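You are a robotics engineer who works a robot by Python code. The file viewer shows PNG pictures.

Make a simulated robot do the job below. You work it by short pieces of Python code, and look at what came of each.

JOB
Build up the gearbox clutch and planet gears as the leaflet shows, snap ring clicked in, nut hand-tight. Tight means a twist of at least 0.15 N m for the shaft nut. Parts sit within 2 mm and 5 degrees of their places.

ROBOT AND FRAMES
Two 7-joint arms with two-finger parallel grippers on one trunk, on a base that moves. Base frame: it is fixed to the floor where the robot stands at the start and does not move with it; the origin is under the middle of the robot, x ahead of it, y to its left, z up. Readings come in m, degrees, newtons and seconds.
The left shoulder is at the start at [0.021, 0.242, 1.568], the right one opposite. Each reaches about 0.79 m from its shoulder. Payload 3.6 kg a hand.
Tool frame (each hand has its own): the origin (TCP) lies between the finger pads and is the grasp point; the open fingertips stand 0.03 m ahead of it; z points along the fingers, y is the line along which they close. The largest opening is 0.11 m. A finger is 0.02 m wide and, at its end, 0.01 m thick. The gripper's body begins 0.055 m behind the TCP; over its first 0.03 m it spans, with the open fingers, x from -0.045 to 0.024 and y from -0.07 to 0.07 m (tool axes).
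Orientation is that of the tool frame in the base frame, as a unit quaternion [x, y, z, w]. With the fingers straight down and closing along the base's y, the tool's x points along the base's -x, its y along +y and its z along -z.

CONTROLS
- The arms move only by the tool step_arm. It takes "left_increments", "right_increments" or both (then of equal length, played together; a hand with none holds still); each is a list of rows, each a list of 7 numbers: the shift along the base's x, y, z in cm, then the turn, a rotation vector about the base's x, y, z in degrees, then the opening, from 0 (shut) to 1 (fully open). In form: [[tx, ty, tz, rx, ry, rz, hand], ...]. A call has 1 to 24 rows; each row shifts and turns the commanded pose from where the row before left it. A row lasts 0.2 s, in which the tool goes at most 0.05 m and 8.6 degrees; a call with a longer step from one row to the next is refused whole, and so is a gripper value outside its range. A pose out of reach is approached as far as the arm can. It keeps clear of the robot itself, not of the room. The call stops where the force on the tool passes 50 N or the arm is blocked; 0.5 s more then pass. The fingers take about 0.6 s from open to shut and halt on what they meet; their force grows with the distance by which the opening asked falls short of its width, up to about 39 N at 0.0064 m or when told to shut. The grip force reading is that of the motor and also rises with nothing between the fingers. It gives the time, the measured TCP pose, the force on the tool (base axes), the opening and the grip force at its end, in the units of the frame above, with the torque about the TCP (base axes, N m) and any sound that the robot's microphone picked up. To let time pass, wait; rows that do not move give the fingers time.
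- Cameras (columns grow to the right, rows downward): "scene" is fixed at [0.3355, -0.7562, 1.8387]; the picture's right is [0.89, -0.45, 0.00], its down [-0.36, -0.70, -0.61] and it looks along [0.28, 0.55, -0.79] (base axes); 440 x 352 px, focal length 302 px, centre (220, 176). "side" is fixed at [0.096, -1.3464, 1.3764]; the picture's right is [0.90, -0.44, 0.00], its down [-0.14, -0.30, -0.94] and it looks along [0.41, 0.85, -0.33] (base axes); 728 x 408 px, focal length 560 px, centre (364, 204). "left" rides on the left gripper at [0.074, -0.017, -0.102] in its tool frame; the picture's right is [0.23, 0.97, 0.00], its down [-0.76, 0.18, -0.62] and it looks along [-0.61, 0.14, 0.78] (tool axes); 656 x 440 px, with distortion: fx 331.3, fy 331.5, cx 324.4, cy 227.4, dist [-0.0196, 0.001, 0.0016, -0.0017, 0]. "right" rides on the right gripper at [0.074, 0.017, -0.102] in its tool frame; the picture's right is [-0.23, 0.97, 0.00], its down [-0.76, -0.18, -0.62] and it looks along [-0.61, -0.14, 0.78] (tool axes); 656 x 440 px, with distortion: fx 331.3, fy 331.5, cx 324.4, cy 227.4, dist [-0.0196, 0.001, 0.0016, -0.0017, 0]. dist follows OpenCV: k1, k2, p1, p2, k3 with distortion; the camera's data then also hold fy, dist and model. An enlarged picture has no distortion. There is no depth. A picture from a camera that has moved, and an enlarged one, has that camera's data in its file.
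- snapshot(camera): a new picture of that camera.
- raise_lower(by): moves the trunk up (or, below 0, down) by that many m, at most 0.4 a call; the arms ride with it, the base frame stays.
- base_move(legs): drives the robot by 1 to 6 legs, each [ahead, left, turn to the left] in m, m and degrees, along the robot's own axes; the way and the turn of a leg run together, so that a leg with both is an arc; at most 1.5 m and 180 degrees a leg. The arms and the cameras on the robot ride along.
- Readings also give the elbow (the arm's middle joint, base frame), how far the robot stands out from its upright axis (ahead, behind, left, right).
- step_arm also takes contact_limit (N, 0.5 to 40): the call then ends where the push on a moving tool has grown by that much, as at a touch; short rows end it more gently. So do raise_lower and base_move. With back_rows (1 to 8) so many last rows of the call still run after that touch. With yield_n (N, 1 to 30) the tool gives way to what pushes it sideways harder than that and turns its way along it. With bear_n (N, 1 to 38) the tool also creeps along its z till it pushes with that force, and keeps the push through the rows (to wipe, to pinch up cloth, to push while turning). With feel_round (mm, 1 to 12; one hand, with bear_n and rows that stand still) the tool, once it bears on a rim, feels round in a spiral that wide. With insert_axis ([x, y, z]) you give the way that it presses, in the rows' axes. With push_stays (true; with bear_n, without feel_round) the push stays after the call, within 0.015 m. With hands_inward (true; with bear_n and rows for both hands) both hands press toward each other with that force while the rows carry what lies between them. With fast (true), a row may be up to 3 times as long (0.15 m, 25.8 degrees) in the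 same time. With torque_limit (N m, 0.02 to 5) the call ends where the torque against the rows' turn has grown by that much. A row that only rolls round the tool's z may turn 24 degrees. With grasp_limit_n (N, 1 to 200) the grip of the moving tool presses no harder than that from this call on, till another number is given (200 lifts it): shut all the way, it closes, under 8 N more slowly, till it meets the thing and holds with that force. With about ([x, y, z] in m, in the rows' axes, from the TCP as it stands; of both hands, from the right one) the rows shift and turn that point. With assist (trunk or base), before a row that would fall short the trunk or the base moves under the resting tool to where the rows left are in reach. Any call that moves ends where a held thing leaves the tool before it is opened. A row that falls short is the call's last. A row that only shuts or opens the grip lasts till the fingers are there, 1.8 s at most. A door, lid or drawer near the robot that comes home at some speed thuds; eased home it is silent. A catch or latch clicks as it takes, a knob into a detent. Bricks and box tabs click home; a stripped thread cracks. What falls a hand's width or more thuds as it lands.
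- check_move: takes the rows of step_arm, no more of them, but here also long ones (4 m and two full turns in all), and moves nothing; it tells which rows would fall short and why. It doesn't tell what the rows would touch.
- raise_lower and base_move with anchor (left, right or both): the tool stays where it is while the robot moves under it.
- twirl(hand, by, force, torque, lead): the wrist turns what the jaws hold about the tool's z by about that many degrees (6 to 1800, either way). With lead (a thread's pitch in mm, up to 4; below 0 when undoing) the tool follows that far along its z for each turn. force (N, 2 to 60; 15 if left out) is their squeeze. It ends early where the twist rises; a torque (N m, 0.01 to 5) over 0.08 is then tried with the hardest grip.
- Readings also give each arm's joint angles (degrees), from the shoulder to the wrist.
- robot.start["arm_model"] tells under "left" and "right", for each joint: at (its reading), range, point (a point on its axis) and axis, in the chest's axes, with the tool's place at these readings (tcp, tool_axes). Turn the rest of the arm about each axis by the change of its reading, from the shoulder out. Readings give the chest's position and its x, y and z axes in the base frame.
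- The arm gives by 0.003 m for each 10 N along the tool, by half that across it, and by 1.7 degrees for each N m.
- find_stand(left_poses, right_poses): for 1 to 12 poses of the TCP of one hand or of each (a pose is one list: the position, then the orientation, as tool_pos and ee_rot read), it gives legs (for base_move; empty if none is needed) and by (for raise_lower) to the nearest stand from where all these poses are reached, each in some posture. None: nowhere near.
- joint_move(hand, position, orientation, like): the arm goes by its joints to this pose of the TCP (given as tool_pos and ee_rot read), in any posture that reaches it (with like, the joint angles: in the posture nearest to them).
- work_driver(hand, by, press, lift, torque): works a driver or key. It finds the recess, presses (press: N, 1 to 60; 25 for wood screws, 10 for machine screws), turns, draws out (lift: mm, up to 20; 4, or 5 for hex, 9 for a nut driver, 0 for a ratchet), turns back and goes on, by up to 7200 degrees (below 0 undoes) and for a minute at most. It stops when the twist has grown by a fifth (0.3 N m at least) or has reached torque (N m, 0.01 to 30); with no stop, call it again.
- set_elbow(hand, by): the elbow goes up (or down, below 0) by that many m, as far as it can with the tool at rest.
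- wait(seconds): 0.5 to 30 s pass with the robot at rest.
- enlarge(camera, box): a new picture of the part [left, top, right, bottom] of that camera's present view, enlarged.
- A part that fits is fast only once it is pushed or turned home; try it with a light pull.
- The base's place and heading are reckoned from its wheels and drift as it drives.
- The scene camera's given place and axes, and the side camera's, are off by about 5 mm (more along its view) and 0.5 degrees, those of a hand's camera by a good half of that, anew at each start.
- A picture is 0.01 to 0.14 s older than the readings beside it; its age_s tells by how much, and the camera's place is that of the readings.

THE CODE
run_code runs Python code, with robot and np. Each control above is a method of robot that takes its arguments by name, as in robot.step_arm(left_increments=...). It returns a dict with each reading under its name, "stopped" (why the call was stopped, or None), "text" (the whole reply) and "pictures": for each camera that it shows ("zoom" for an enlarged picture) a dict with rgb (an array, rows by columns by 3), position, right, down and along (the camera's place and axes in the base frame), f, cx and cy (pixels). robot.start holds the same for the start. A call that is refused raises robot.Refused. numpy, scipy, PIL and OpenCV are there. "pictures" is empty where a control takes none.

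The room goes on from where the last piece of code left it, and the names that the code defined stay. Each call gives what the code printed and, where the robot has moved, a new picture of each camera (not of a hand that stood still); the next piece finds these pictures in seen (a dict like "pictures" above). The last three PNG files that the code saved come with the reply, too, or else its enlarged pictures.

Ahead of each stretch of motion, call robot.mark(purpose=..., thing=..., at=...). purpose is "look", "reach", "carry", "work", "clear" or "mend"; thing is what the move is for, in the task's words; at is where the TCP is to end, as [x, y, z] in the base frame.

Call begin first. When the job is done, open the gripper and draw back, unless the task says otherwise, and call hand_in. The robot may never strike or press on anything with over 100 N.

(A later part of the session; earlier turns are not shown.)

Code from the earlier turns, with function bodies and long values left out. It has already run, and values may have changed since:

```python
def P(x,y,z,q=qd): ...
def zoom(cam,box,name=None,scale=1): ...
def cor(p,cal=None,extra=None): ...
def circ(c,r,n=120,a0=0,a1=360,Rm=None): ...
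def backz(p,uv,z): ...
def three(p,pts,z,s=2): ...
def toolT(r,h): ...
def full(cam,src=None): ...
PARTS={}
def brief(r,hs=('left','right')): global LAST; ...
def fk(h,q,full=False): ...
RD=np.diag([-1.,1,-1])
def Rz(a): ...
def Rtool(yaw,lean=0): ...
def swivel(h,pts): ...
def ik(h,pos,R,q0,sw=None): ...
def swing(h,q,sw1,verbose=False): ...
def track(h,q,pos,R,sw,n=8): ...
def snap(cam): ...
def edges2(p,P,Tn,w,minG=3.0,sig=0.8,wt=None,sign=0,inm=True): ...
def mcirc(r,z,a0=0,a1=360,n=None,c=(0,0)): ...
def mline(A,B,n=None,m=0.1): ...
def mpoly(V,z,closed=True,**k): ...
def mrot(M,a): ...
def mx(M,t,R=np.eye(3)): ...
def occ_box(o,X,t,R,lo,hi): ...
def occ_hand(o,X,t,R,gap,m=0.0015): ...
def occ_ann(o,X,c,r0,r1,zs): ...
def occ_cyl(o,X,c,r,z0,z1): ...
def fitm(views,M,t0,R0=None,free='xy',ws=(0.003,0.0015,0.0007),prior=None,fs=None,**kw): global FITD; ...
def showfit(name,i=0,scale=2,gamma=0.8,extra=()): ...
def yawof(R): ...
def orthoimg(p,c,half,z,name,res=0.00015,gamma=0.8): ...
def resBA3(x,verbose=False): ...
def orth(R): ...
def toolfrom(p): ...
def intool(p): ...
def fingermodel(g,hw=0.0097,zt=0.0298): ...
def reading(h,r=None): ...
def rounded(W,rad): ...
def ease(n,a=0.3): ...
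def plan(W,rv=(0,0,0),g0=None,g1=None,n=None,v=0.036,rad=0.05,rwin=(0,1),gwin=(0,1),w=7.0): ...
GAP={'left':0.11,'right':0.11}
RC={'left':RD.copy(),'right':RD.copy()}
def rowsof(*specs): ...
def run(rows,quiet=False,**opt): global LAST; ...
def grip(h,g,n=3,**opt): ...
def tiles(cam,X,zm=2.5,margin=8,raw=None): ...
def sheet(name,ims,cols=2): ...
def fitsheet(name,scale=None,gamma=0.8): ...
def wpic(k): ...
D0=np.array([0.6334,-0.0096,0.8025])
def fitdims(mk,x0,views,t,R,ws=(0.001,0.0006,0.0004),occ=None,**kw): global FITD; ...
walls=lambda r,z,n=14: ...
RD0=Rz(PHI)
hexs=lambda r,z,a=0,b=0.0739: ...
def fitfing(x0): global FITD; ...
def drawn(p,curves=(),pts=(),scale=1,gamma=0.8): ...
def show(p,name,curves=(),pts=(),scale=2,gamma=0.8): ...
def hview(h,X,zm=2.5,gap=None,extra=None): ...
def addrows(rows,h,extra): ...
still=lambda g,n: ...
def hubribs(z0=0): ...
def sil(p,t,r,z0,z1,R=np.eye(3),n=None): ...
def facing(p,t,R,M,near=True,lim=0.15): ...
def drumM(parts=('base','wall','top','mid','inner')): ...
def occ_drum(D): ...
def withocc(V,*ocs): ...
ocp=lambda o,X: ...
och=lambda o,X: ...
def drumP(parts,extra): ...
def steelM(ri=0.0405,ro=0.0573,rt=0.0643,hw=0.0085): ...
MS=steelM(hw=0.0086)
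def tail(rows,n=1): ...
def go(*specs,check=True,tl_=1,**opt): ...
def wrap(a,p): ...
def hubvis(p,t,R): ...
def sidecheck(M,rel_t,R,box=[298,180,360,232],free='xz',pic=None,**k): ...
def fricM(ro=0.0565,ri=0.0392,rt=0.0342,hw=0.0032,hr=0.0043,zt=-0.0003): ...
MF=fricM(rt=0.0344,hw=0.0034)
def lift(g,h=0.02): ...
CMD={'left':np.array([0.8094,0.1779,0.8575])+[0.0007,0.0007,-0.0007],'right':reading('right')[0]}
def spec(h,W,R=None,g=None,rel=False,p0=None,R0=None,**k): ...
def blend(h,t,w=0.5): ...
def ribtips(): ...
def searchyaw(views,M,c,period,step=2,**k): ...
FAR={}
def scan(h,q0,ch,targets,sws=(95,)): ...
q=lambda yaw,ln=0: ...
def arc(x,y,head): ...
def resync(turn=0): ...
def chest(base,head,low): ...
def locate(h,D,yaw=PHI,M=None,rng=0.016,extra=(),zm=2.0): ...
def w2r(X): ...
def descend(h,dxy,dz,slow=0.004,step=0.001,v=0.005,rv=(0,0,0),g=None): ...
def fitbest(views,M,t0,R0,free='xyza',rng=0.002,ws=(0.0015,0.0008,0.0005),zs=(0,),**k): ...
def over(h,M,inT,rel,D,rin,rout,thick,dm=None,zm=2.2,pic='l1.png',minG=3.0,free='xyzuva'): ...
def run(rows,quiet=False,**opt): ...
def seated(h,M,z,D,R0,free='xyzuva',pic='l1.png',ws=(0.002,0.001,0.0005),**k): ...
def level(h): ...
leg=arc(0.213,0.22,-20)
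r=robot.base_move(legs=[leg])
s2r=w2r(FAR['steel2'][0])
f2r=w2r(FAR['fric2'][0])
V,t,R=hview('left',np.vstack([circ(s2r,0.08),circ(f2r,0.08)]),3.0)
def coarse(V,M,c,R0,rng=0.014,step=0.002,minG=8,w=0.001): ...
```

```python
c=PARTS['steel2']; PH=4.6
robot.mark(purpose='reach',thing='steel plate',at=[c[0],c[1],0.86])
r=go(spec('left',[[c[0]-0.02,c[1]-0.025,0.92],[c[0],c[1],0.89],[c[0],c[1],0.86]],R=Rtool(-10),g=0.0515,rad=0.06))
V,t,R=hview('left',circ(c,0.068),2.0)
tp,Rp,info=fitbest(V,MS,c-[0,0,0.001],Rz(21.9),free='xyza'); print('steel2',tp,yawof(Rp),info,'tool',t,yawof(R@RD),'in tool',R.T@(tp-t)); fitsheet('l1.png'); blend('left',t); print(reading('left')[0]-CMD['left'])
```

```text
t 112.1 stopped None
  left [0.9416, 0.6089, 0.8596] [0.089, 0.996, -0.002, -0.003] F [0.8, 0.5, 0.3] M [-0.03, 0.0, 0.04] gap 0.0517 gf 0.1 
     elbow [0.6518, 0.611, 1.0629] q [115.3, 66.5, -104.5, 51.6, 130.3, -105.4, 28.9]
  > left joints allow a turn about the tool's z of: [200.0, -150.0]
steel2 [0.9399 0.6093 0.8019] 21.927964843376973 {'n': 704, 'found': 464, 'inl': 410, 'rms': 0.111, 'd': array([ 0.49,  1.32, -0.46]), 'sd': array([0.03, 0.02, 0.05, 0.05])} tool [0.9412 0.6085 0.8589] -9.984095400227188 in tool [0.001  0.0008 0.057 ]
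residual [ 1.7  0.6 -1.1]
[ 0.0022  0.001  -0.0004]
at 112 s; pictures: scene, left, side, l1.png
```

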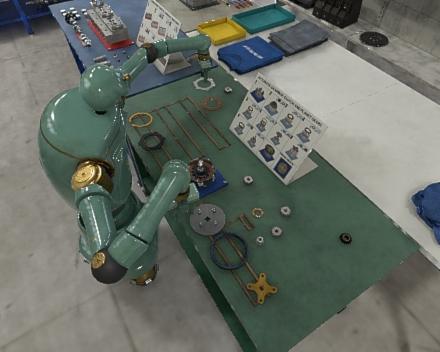

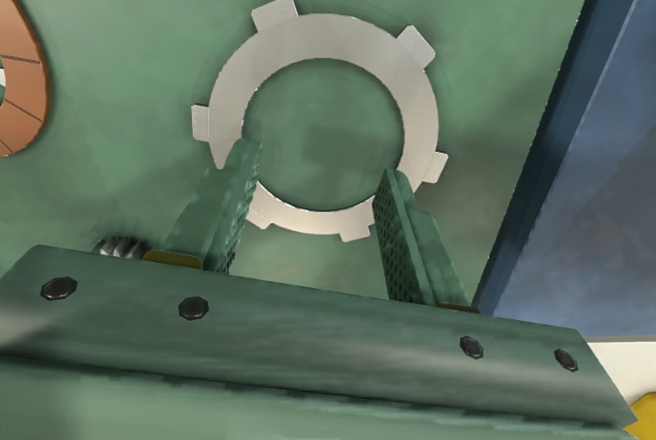

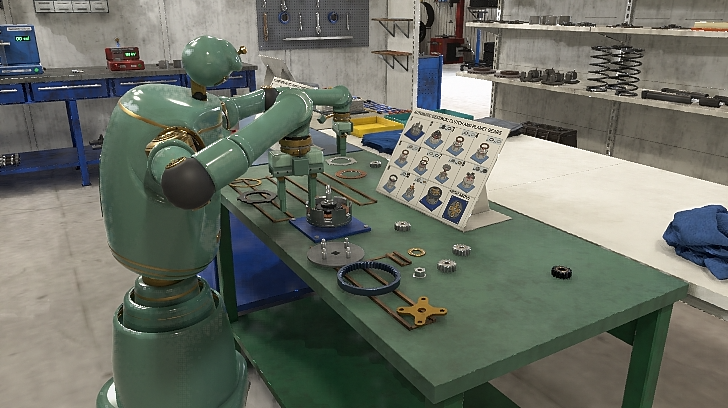

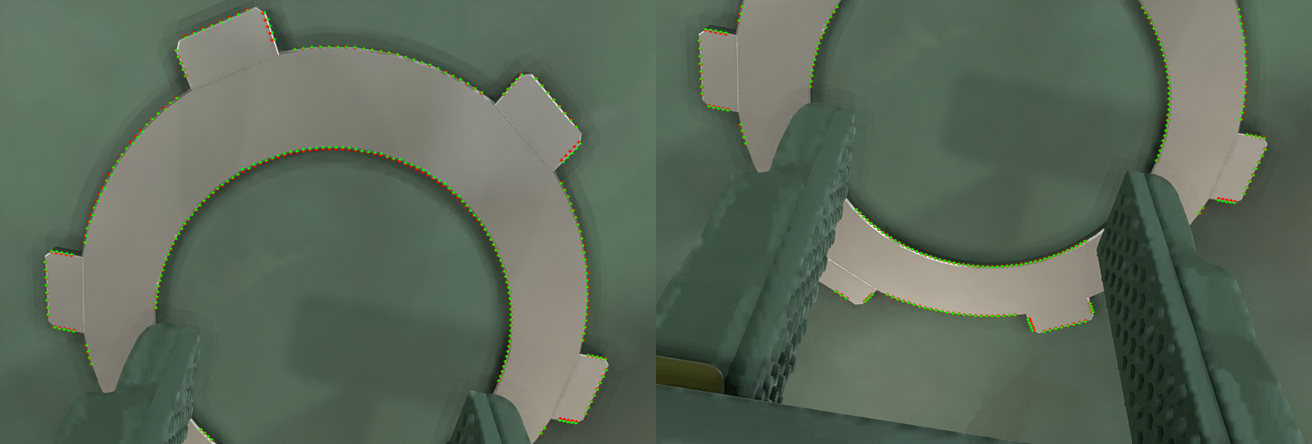

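```python
def pickflat(h,M,tp,Rp,t,corr,g_mid,g_hold,rout,zin=0.028,touch=True,pic='l1.png',minG=3.0,lim=0.0025):
    dz=(tp[2]-t[2])+zin
    if touch: r=run(descend(h,corr,dz-0.003,slow=0.005),contact_limit=3)
    else: r=run(descend(h,corr,dz,slow=0.002,step=0.002,v=0.008))
    V,t,R=hview(h,circ(tp,rout+0.004),2.0)
    tp,Rp,info=fitbest(V,M,tp,Rp,free='xyza',rng=0.001,minG=minG); off=R.T@(tp-t); print('before grip',tp,yawof(Rp),info['inl'],'tool',yawof(R@RD),'in tool',off)
    if np.abs(off[:2]).max()>lim or off[2]>zin+0.0017: print('NOT GRIPPED'); return tp,Rp,t,R
    d=np.clip(tp-t,-0.002,0.002)*100; g0=GAP[h]
    r=run({h+'_increments':[[d[0]*0.7,d[1]*0.7,-0.06*touch,0,0,0,(g0+0.0035)/0.11]]+still(g_mid,1)+still(g_hold,2)+lift(g_hold)})
    V,t,R=hview(h,circ(reading(h)[0]-[0,0,zin],rout+0.004),2.0)
    tp,Rp,info=fitm(V,M,t+R@[0,0,off[2]],Rp,free='xyzuva',ws=(0.002,0.0015,0.0007),minG=minG); print('held',tp,yawof(Rp),info,'tool',t,yawof(R@RD),'in tool',R.T@(tp-t))
    if pic: fitsheet(pic)
    return tp,Rp,t,R
robot.mark(purpose='reach',thing='steel plate',at=[tp[0],tp[1],0.830])
tp,Rp,t,R=pickflat('left',MS,tp,Rp,t,[-0.0002,0.0012],0.0595,0.064,0.064)
```

```text
t 115.1 stopped stopped in row 11 (left hand): the force on the tool changed by as much as was asked; the commanded pose now lies on the row's line, as far along as the tool got
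  left [0.9405, 0.6102, 0.8308] [0.087, 0.996, -0.001, -0.002] F [-1.3, -0.7, 2.3] M [0.07, 0.01, 0.03] gap 0.0517 gf 0.7 
     elbow [0.6542, 0.6078, 1.0532] q [111.0, 66.5, -104.0, 51.3, 128.7, -100.3, 26.3]
  > left joints allow a turn about the tool's z of: [200.0, -150.0]
  > stopped in row 11 (left hand): the force on the tool changed by as much as was asked; the commanded pose now lies on the row's line, as far along as the tool got
before grip [0.9391 0.6098 0.801 ] 21.901414624888403 286 tool -9.797241535361815 in tool [ 0.0004 -0.0006  0.0281]
t 122.1 stopped None
  left [0.9413, 0.6094, 0.8484] [0.086, 0.996, -0.001, -0.002] F [-0.7, 0.5, -1.8] M [-0.03, 0.02, -0.01] gap 0.0598 gf 0.0 
     elbow [0.6487, 0.6096, 1.0568] q [113.3, 67.0, -103.3, 52.3, 129.0, -103.6, 28.5]
  > left joints allow a turn about the tool's z of: [200.0, -150.0]
held [0.9396 0.6094 0.8187] 21.66017801275346 {'n': 494, 'found': 345, 'inl': 318, 'rms': 0.093, 'd': array([-0.82,  0.15, -0.09, -0.09, -0.41, -0.24]), 'sd': array([0.03, 0.03, 0.07, 0.11, 0.14, 0.07])} tool [0.9405 0.6092 0.8469] -10.011263133489214 in tool [0.0008 0.     0.0282]
at 122 s; pictures: scene, left, side, l1.png
```

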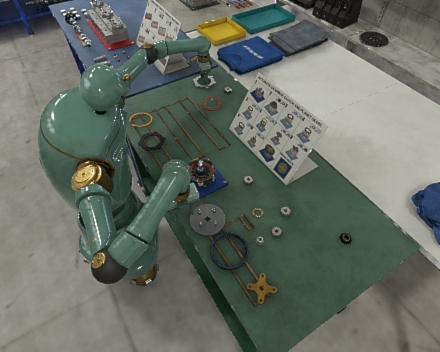

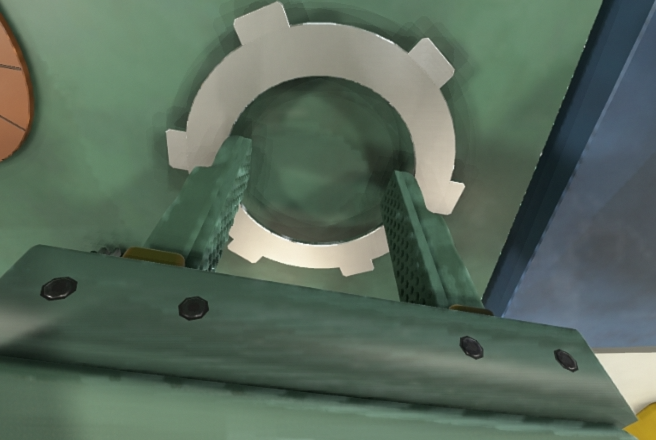

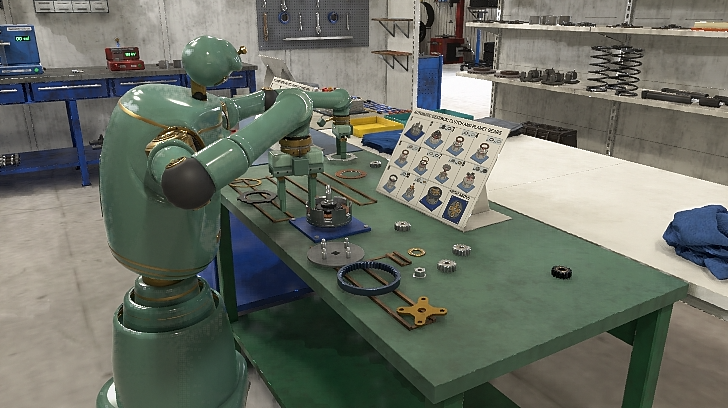

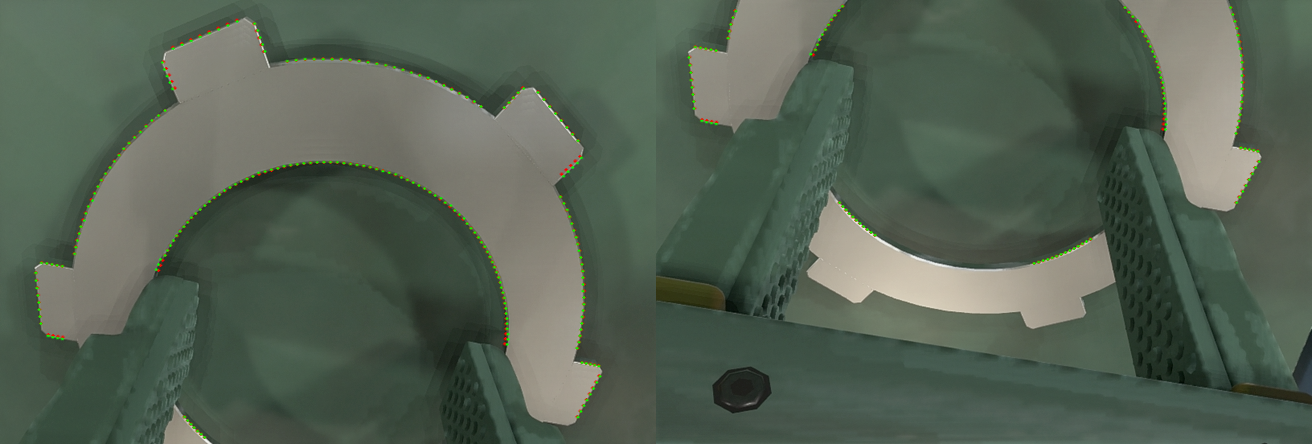

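```python
_ease=ease
def ease(n,a=None): return _ease(n,(0.3 if n<18 else 0.2) if a is None else a)
inT=R.T@(tp-t); rel=yawof(Rp)-yawof(R@RD); yw=PH-rel; print(yw)
DC=np.array([0.6345,-0.011,0.7998])
tgt=DC+[0,0,0.083]-Rtool(yw)@inT
robot.mark(purpose='carry',thing='steel plate',at=list(tgt))
t=CMD['left']
r=go(spec('left',[[t[0]-0.02,t[1]-0.04,0.895],[0.72,0.20,0.966],[tgt[0]+0.006,tgt[1]+0.015,0.968],[tgt[0],tgt[1],0.955],tgt],R=Rtool(yw),rad=0.06,rwin=(0.15,0.85),n=24))
tp,Rp,td,Rd,V,t,R=over('left',MS,inT,rel,DC,0.0405,0.0575,0.003); blend('left',t); print(reading('left')[0]-CMD['left'])
```

```text
-27.07144114624267
t 127.4 stopped None
  left [0.6382, -0.0119, 0.908] [0.233, 0.972, 0.001, -0.001] F [0.4, -0.4, -0.9] M [0.0, 0.02, 0.0] gap 0.0598 gf 0.1 
     elbow [0.6823, 0.2698, 1.1422] q [125.1, -0.3, -102.6, 86.1, 138.3, -95.0, 105.4]
  > left joints allow a turn about the tool's z of: [320.0, -90.0]
part [ 0.6364 -0.0111  0.8794] yaw 4.91 tilt [-0.29 -0.05] 233 252 in tool [0.0007 0.0001 0.028 ]
drum [ 0.6317 -0.0084  0.7985] yaw 4.62 {'n': 1300, 'found': 136, 'inl': 101, 'rms': 0.13, 'd': array([-2.81,  2.61, -1.33]), 'sd': array([0.08, 0.03, 0.12, 0.07])}
part - drum [ 4.71 -2.74 80.9 ] yaw diff 0.29
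residual [ 1.7 -0.2 -3.6]
[ 0.003  -0.0005 -0.003 ]
at 127 s; pictures: scene, left, side, l1.png
```

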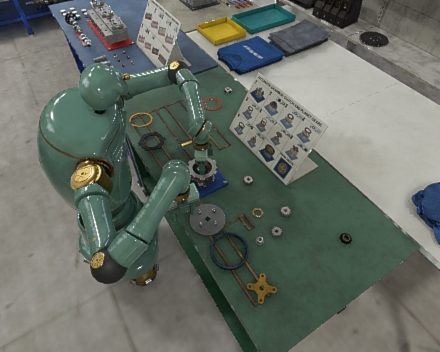

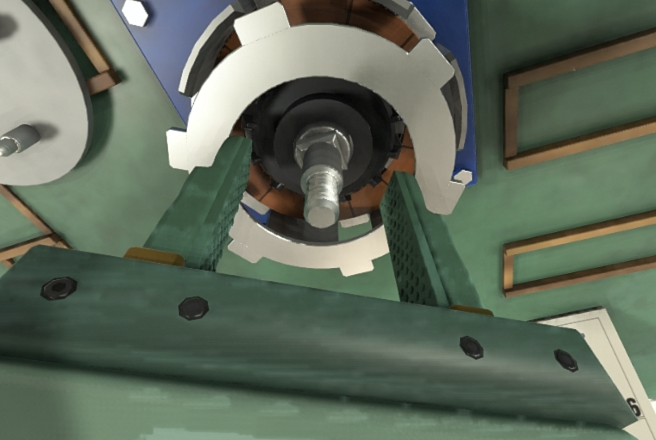

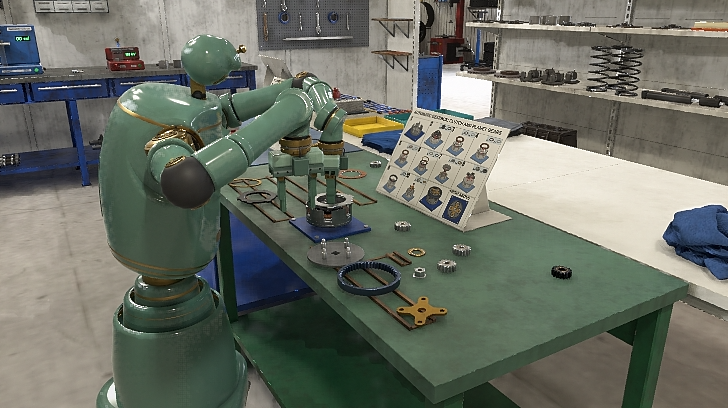

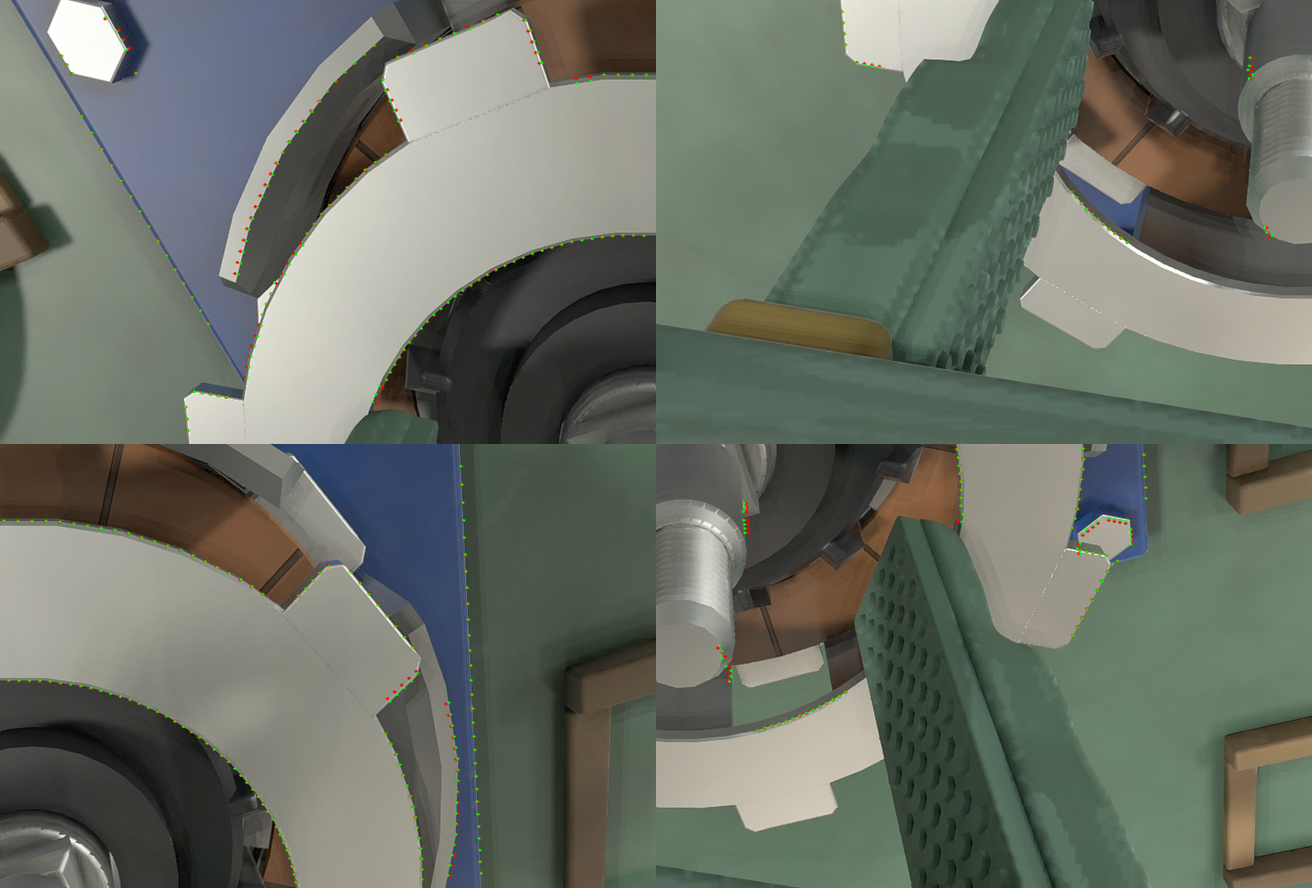

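```python
tp,Rp,td,Rd,V,t,R=over('left',MS,inT,rel,np.array([0.629,-0.0075,0.7995]),0.0405,0.0575,0.003)
sidecheck(MS,tp-td,RD0,free='xza')
```

```text
part [ 0.6364 -0.0111  0.8794] yaw 4.90 tilt [-0.3  -0.04] 228 247 in tool [0.0007 0.0001 0.028 ]
drum [ 0.6293 -0.0086  0.7988] yaw 4.44 {'n': 1260, 'found': 187, 'inl': 171, 'rms': 0.092, 'd': array([ 0.28, -1.1 , -0.7 ]), 'sd': array([0.05, 0.03, 0.07, 0.05])}
part - drum [ 7.11 -2.52 80.59] yaw diff 0.46
side [ 6.86 -2.52 80.39] yaw 4.97 {'n': 452, 'found': 372, 'inl': 301, 'rms': 0.157, 'd': array([-0.26,  0.  , -0.2 ,  0.  ,  0.  ,  0.22]), 'sd': array([0.04, 0.03, 0.1 ])}
at 127 s; pictures: l1.png
```

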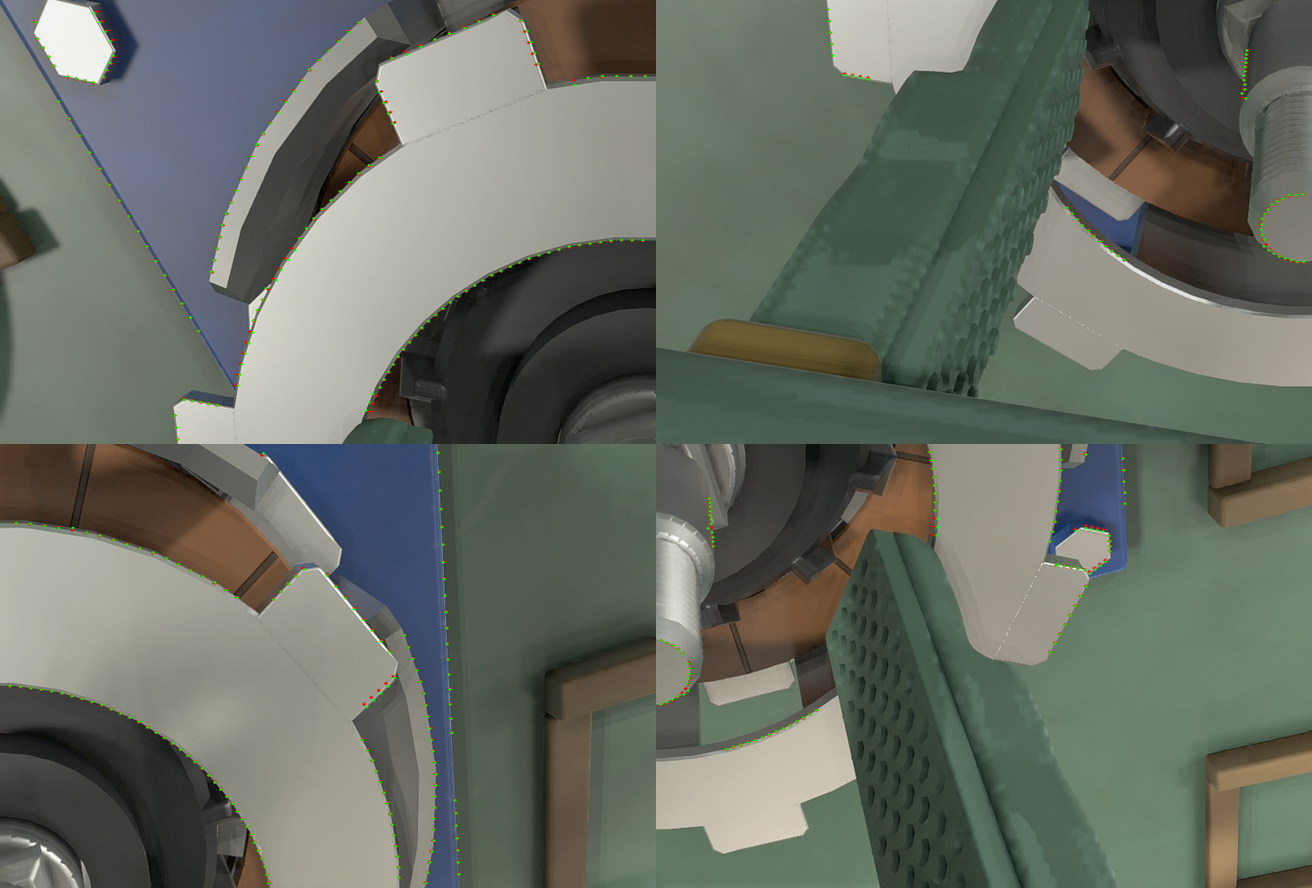

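```python
DC=np.array([0.6297,-0.0086,0.7993]); PH=4.45
robot.mark(purpose='carry',thing='steel plate',at=[td[0],td[1],td[2]+0.094])
r=run(descend('left',[-0.0055,0.0023],-0.008,slow=0.003,step=0.0015,v=0.002,rv=(0,0,-0.3)),quiet=True)
tp,Rp,td,Rd,V,t,R=over('left',MS,inT,rel,DC,0.0405,0.0575,0.003,pic='l1.png'); blend('left',t)
DCMD=CMD['left']+RC['left']@inT-(tp-td); print(DCMD)
```

```text
part [ 0.6302 -0.0085  0.8726] yaw 4.95 tilt [-0.35 -0.05] 211 253 in tool [0.0007 0.0001 0.028 ]
drum [ 0.6294 -0.0087  0.7996] yaw 4.43 {'n': 1108, 'found': 184, 'inl': 172, 'rms': 0.116, 'd': array([-0.27, -0.14,  0.34]), 'sd': array([0.04, 0.03, 0.09, 0.04])}
part - drum [ 0.81  0.21 73.01] yaw diff 0.51
residual [ 1.1  0.1 -2.3]
[ 0.6282 -0.0089  0.8018]
at 129 s; pictures: scene, left, side, l1.png
```

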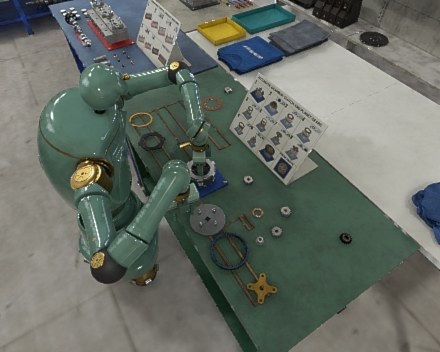

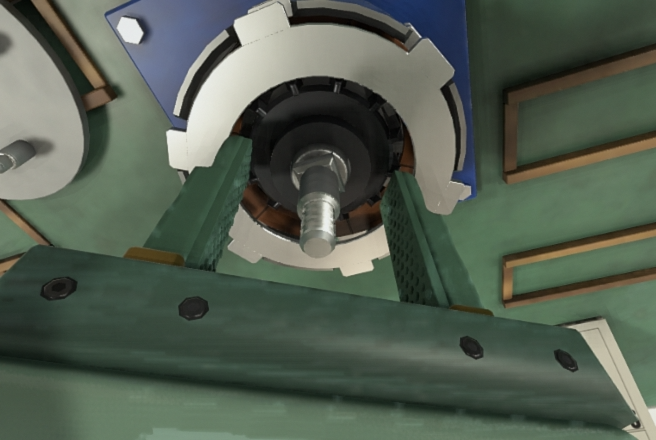

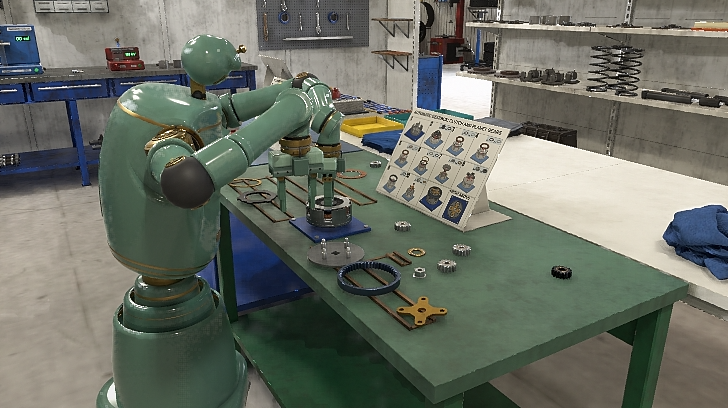

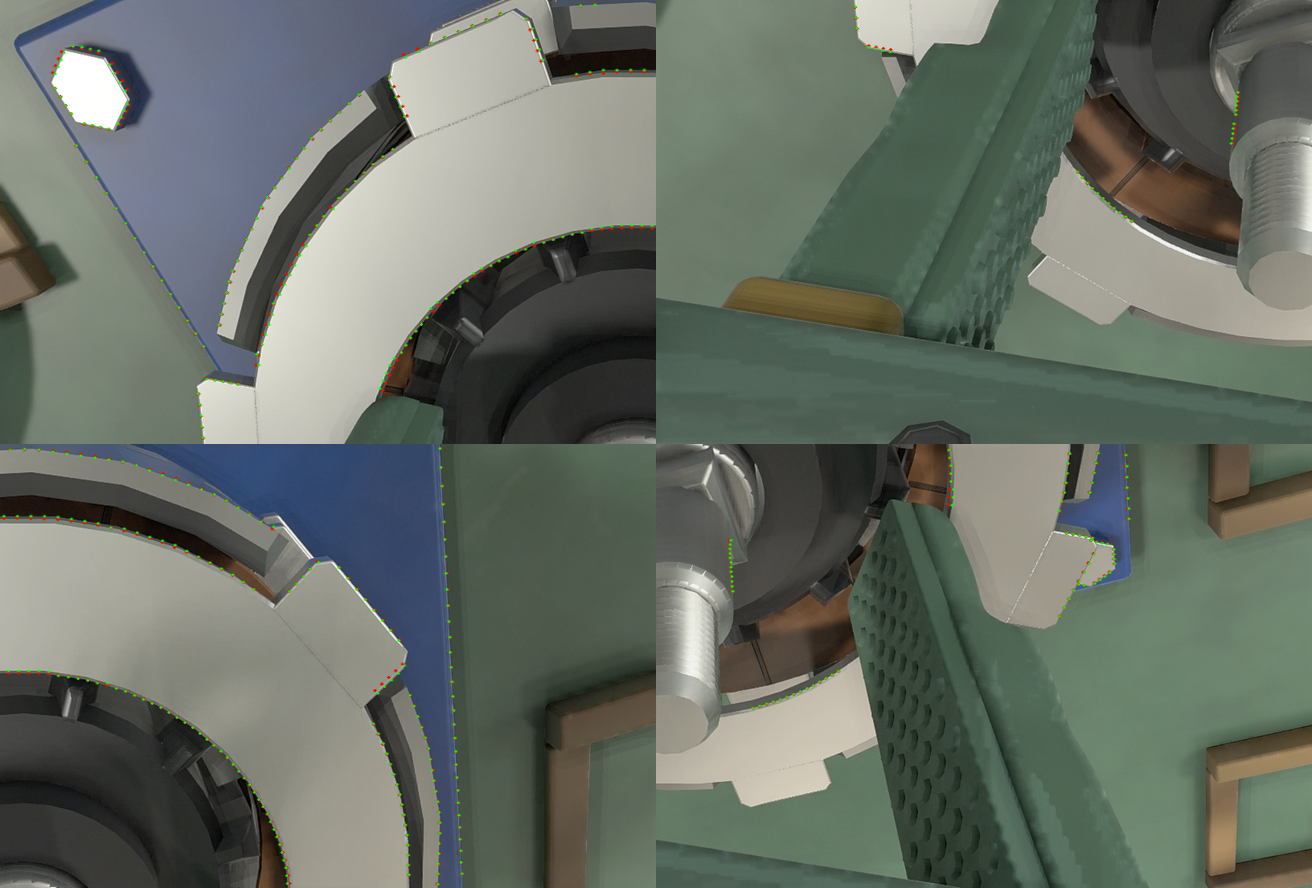

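```python
r=run(descend('left',[-0.0005,-0.0001],-0.0068,slow=0.002,step=0.002,v=0.0025,rv=(0,0,-0.3)),contact_limit=4)
dz=reading('left')[0][2]-t[2]; print(dz)
if r['stopped'] is None or dz<-0.004:
    robot.mark(purpose='clear',thing='steel plate',at=list(reading('left')[0]))
    r=grip('left',0.054,3)
    seated('left',MS,0.0525,td,Rz(PH),free='xyzuv')
zoom('side',[298,195,360,235],'l2.png',2);
```

```text
t 129.8 stopped None
  left [0.6311, -0.0098, 0.8931] [0.239, 0.971, 0.001, -0.002] F [1.0, -0.3, -1.1] M [0.01, -0.03, -0.03] gap 0.0598 gf 0.0 
     elbow [0.6784, 0.2714, 1.1344] q [123.9, -0.2, -103.3, 88.1, 136.0, -93.2, 106.0]
  > left joints allow a turn about the tool's z of: [320.0, -90.0]
-0.007580890549025665
t 130.7 stopped None
  left [0.6311, -0.0087, 0.8946] [0.237, 0.971, 0.001, -0.003] F [0.2, -1.0, -0.1] M [0.02, 0.04, 0.01] gap 0.0538 gf 0.0 
     elbow [0.6806, 0.2729, 1.1386] q [123.9, -0.2, -103.2, 88.2, 136.1, -93.2, 106.0]
  > left joints allow a turn about the tool's z of: [320.0, -90.0]
drum [ 0.6294 -0.0084  0.8   ] 4.321058984259292 {'n': 556, 'found': 256, 'inl': 255, 'rms': 0.1, 'd': array([0.01, 0.37, 0.32]), 'sd': array([0.04, 0.03, 0.07, 0.04])}
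part - drum [ 0.9   0.09 52.09] yaw 0.12 {'n': 276, 'found': 208, 'inl': 173, 'rms': 0.129, 'd': array([ 0.9 ,  0.09, -0.41,  0.6 , -1.99,  0.  ]), 'sd': array([0.04, 0.05, 0.37, 0.44, 0.72])}
at 131 s; pictures: scene, left, side, l1.png, l2.png
```

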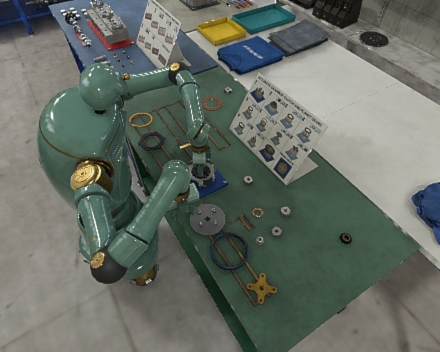

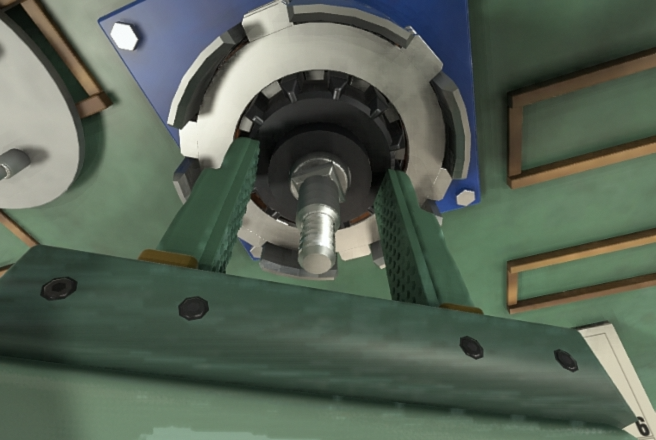

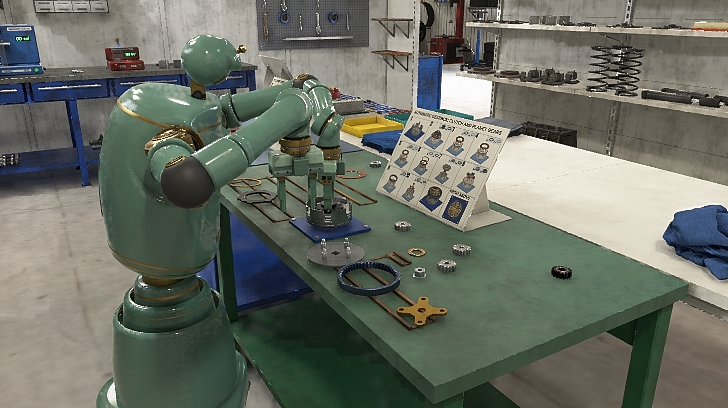

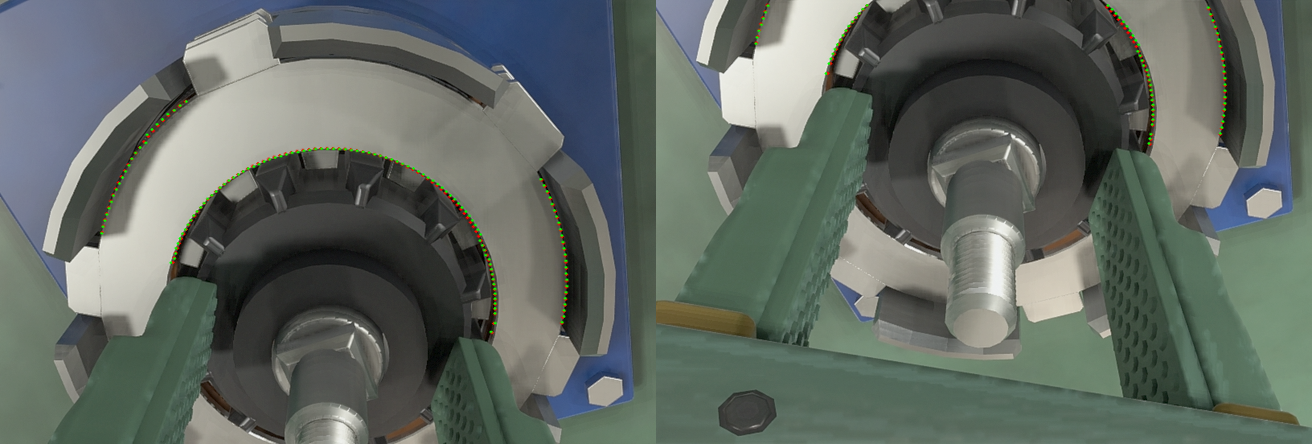

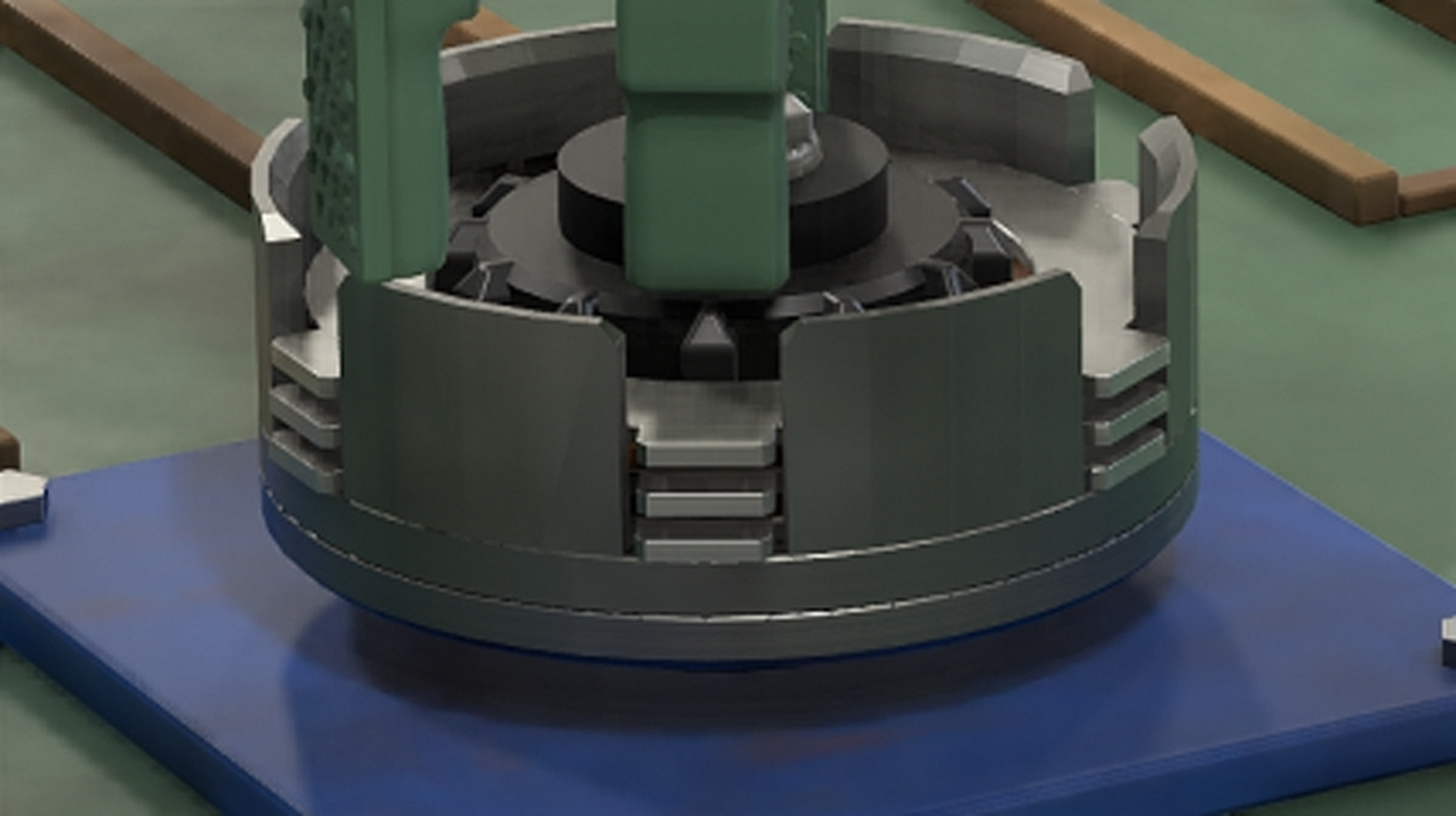

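```python
c=PARTS['fric2']+[0.0005,0.001,-0.001]; t=CMD['left']
robot.mark(purpose='reach',thing='friction plate',at=[c[0],c[1],0.858])
r=go(spec('left',[[t[0],t[1],0.97],[0.80,0.32,0.955],[c[0],c[1],0.91],[c[0],c[1],0.858]],R=Rtool(-8),g=0.038,rad=0.04,gwin=(0.3,0.8),rwin=(0.15,0.9),v=0.038))
V,t,R=hview('left',circ(c,0.062),2.0)
tp,Rp,info=fitbest(V,MF,c,Rz(22),free='xyza'); print('fric2',tp,yawof(Rp),info,'tool',t,yawof(R@RD),'in tool',R.T@(tp-t)); fitsheet('l1.png')
def relax(h,t,bias):
    res=0.5*(t+reading(h)[0])-CMD[h]-np.array(bias); print('residual to relax',(res*1000).round(1)); return res
res=relax('left',t,[0.001,0.0,-0.0015]); print((tp-t+0.8*res)[:2])
```

```text
t 135.7 stopped None
  left [0.9021, 0.43, 0.8583] [0.07, 0.998, 0.001, -0.001] F [0.5, -0.4, -0.7] M [0.03, 0.04, 0.01] gap 0.0379 gf 0.0 
     elbow [0.664, 0.5942, 1.067] q [119.3, 63.3, -105.9, 83.6, 128.2, -103.3, 64.9]
  > left joints allow a turn about the tool's z of: [250.0, -120.0]
fric2 [0.8986 0.4294 0.8029] 21.98798618389471 {'n': 818, 'found': 547, 'inl': 540, 'rms': 0.074, 'd': array([-1.14,  0.05,  0.55]), 'sd': array([0.02, 0.02, 0.05, 0.05])} tool [0.9017 0.4302 0.8579] -7.929837859641541 in tool [ 0.0029 -0.0013  0.055 ]
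residual to relax [1.2 0.7 1.6]
[-0.0022 -0.0002]
at 136 s; pictures: scene, left, side, l1.png
```

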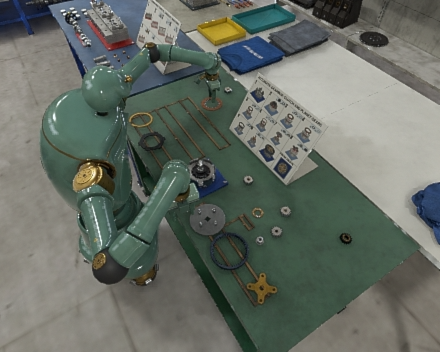

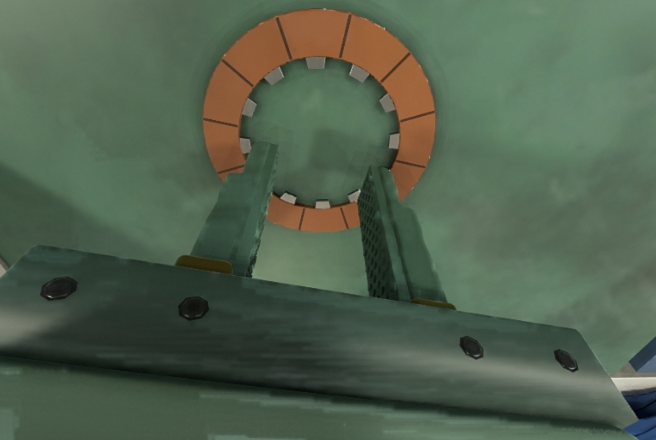

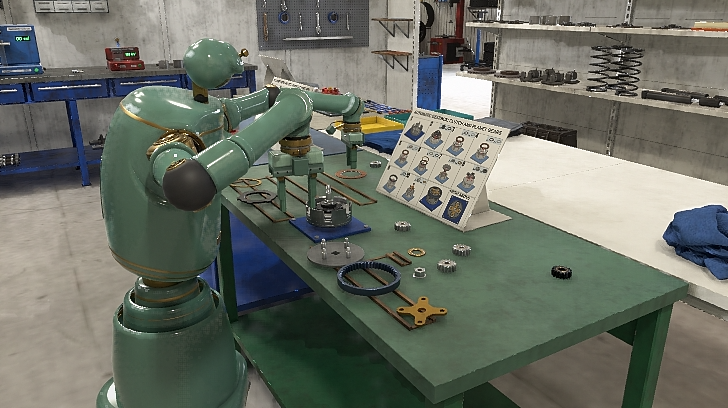

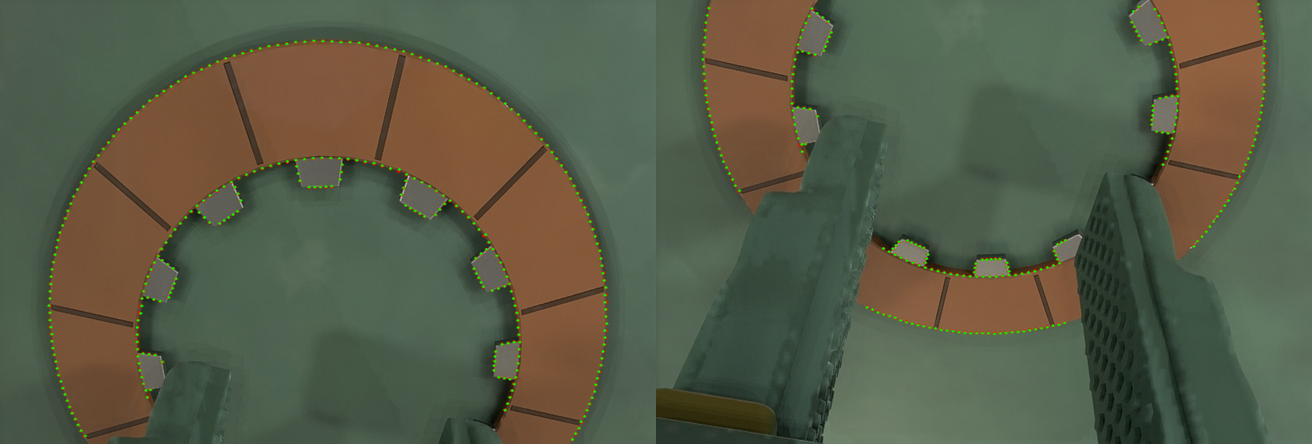

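```python
def pickflat(h,M,tp,Rp,t,corr,g_mid,g_hold,rout,zin=0.028,touch=True,pic='l1.png',minG=3.0,lim=0.0025):
    dz=(tp[2]-t[2])+zin
    if touch: r=run(descend(h,corr,dz-0.003,slow=0.005),contact_limit=3)
    else: r=run(descend(h,corr,dz,slow=0.002,step=0.002,v=0.008))
    V,t,R=hview(h,circ(tp,rout+0.004),1.2)
    tp,Rp,info=fitm(V,M[::2],t+R@[0,0,zin],Rp,free='xyz',ws=(0.003,0.0012),minG=minG); off=R.T@(tp-t); print('before grip',tp,yawof(Rp),info['inl'],info['found'],'tool',yawof(R@RD),'in tool',off)
    if np.abs(off[:2]).max()>lim or off[2]>zin+0.0017: print('NOT GRIPPED'); return None
    d=np.clip(tp-t,-0.002,0.002)*100; g0=GAP[h]
    r=run({h+'_increments':[[d[0]*0.7,d[1]*0.7,-0.06*touch,0,0,0,(g0+0.0035)/0.11]]+still(g_mid,1)+still(g_hold,2)+lift(g_hold)})
    V,t,R=hview(h,circ(reading(h)[0]-[0,0,zin],rout+0.004),2.0)
    tp,Rp,info=fitm(V,M,t+R@[0,0,off[2]],Rp,free='xyzuva',ws=(0.002,0.0015,0.0007),minG=minG); print('held',tp,yawof(Rp),info,'tool',t,yawof(R@RD),'in tool',R.T@(tp-t))
    if pic: fitsheet(pic)
    return (tp,Rp,t,R) if abs((R.T@(tp-t))[2]-off[2])<0.002 and info['inl']>0.6*info['found'] and info['inl']>100 else None
robot.mark(purpose='reach',thing='friction plate',at=[tp[0],tp[1],0.830])
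out=pickflat('left',MF,tp,Rp,t,[-0.0022,-0.0002],0.046,0.0505,0.057,zin=0.0272,pic=None)
if out:
    tp,Rp,t,R=out
    inT=R.T@(tp-t); rel=yawof(Rp)-yawof(R@RD); yw=PH-rel; print(yw)
    tgt=DCMD+[0,0,0.080]-Rtool(yw)@inT
    robot.mark(purpose='carry',thing='friction plate',at=list(tgt))
    t=CMD['left']
    r=go(spec('left',[[t[0]-0.02,t[1]-0.025,0.90],[0.73,0.19,0.967],[tgt[0]+0.007,tgt[1]+0.014,0.969],[tgt[0],tgt[1],0.956],tgt],R=Rtool(yw),rad=0.06,rwin=(0.15,0.85),v=0.038))
    tp,Rp,td,Rd,V,t,R=over('left',MF,inT,rel,DC,0.034,0.0567,0.003); blend('left',t)
    sp=cor(zoom('side',[312,205,346,228])); show(sp,'l2.png',[mx(ribtips(),D0,RD0)],gamma=0.5)
```

```text
t 138.4 stopped stopped in row 11 (left hand): the force on the tool changed by as much as was asked; the commanded pose now lies on the row's line, as far along as the tool got
  left [0.9008, 0.4291, 0.8311] [0.07, 0.998, 0.0, 0.0] F [-0.2, -1.0, 0.6] M [-0.04, -0.03, 0.03] gap 0.0379 gf 0.2 
     elbow [0.6658, 0.5982, 1.0552] q [115.6, 63.6, -105.6, 84.2, 124.8, -98.8, 63.3]
  > left joints allow a turn about the tool's z of: [240.0, -110.0]
  > stopped in row 11 (left hand): the force on the tool changed by as much as was asked; the commanded pose now lies on the row's line, as far along as the tool got
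before grip [0.8993 0.4294 0.8026] 21.98798618389471 142 158 tool -7.851995548913802 in tool [ 0.0009 -0.0009  0.0272]
t 140.6 stopped None
  left [0.9003, 0.4304, 0.8495] [0.069, 0.998, 0.0, 0.0] F [-0.9, 0.0, 0.1] M [0.02, 0.01, 0.0] gap 0.0471 gf 0.0 
     elbow [0.6633, 0.597, 1.0623] q [117.8, 63.9, -105.1, 84.6, 126.9, -102.2, 65.0]
  > left joints allow a turn about the tool's z of: [250.0, -110.0]
held [0.8988 0.4305 0.8223] 22.092036651721468 {'n': 600, 'found': 406, 'inl': 387, 'rms': 0.077, 'd': array([-0.6 ,  0.09,  0.08,  0.04, -0.3 ,  0.1 ]), 'sd': array([0.03, 0.03, 0.06, 0.11, 0.13, 0.08])} tool [0.8994 0.4304 0.8494] -7.878732594063406 in tool [0.0006 0.     0.0271]
-25.520769245784873
t 145.6 stopped None
  left [0.6311, -0.009, 0.9081] [0.221, 0.975, 0.002, -0.001] F [0.9, 0.5, -0.5] M [0.0, 0.03, -0.01] gap 0.0473 gf 0.1 
     elbow [0.6826, 0.2704, 1.139] q [127.0, -0.1, -101.8, 88.3, 139.2, -95.4, 109.1]
  > left joints allow a turn about the tool's z of: [320.0, -90.0]
part [ 0.6303 -0.0084  0.8793] yaw 4.70 tilt [-0.21 -0.29] 279 302 in tool [0.0005 0.     0.0271]
drum [ 0.6303 -0.0083  0.7991] yaw 4.26 {'n': 1216, 'found': 221, 'inl': 206, 'rms': 0.126, 'd': array([ 0.56,  0.27, -0.19]), 'sd': array([0.04, 0.03, 0.07, 0.04])}
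part - drum [ 0.06 -0.05 80.24] yaw diff 0.44
residual [ 2.   0.4 -2.4]
at 146 s; pictures: scene, left, side, l1.png, l2.png
```

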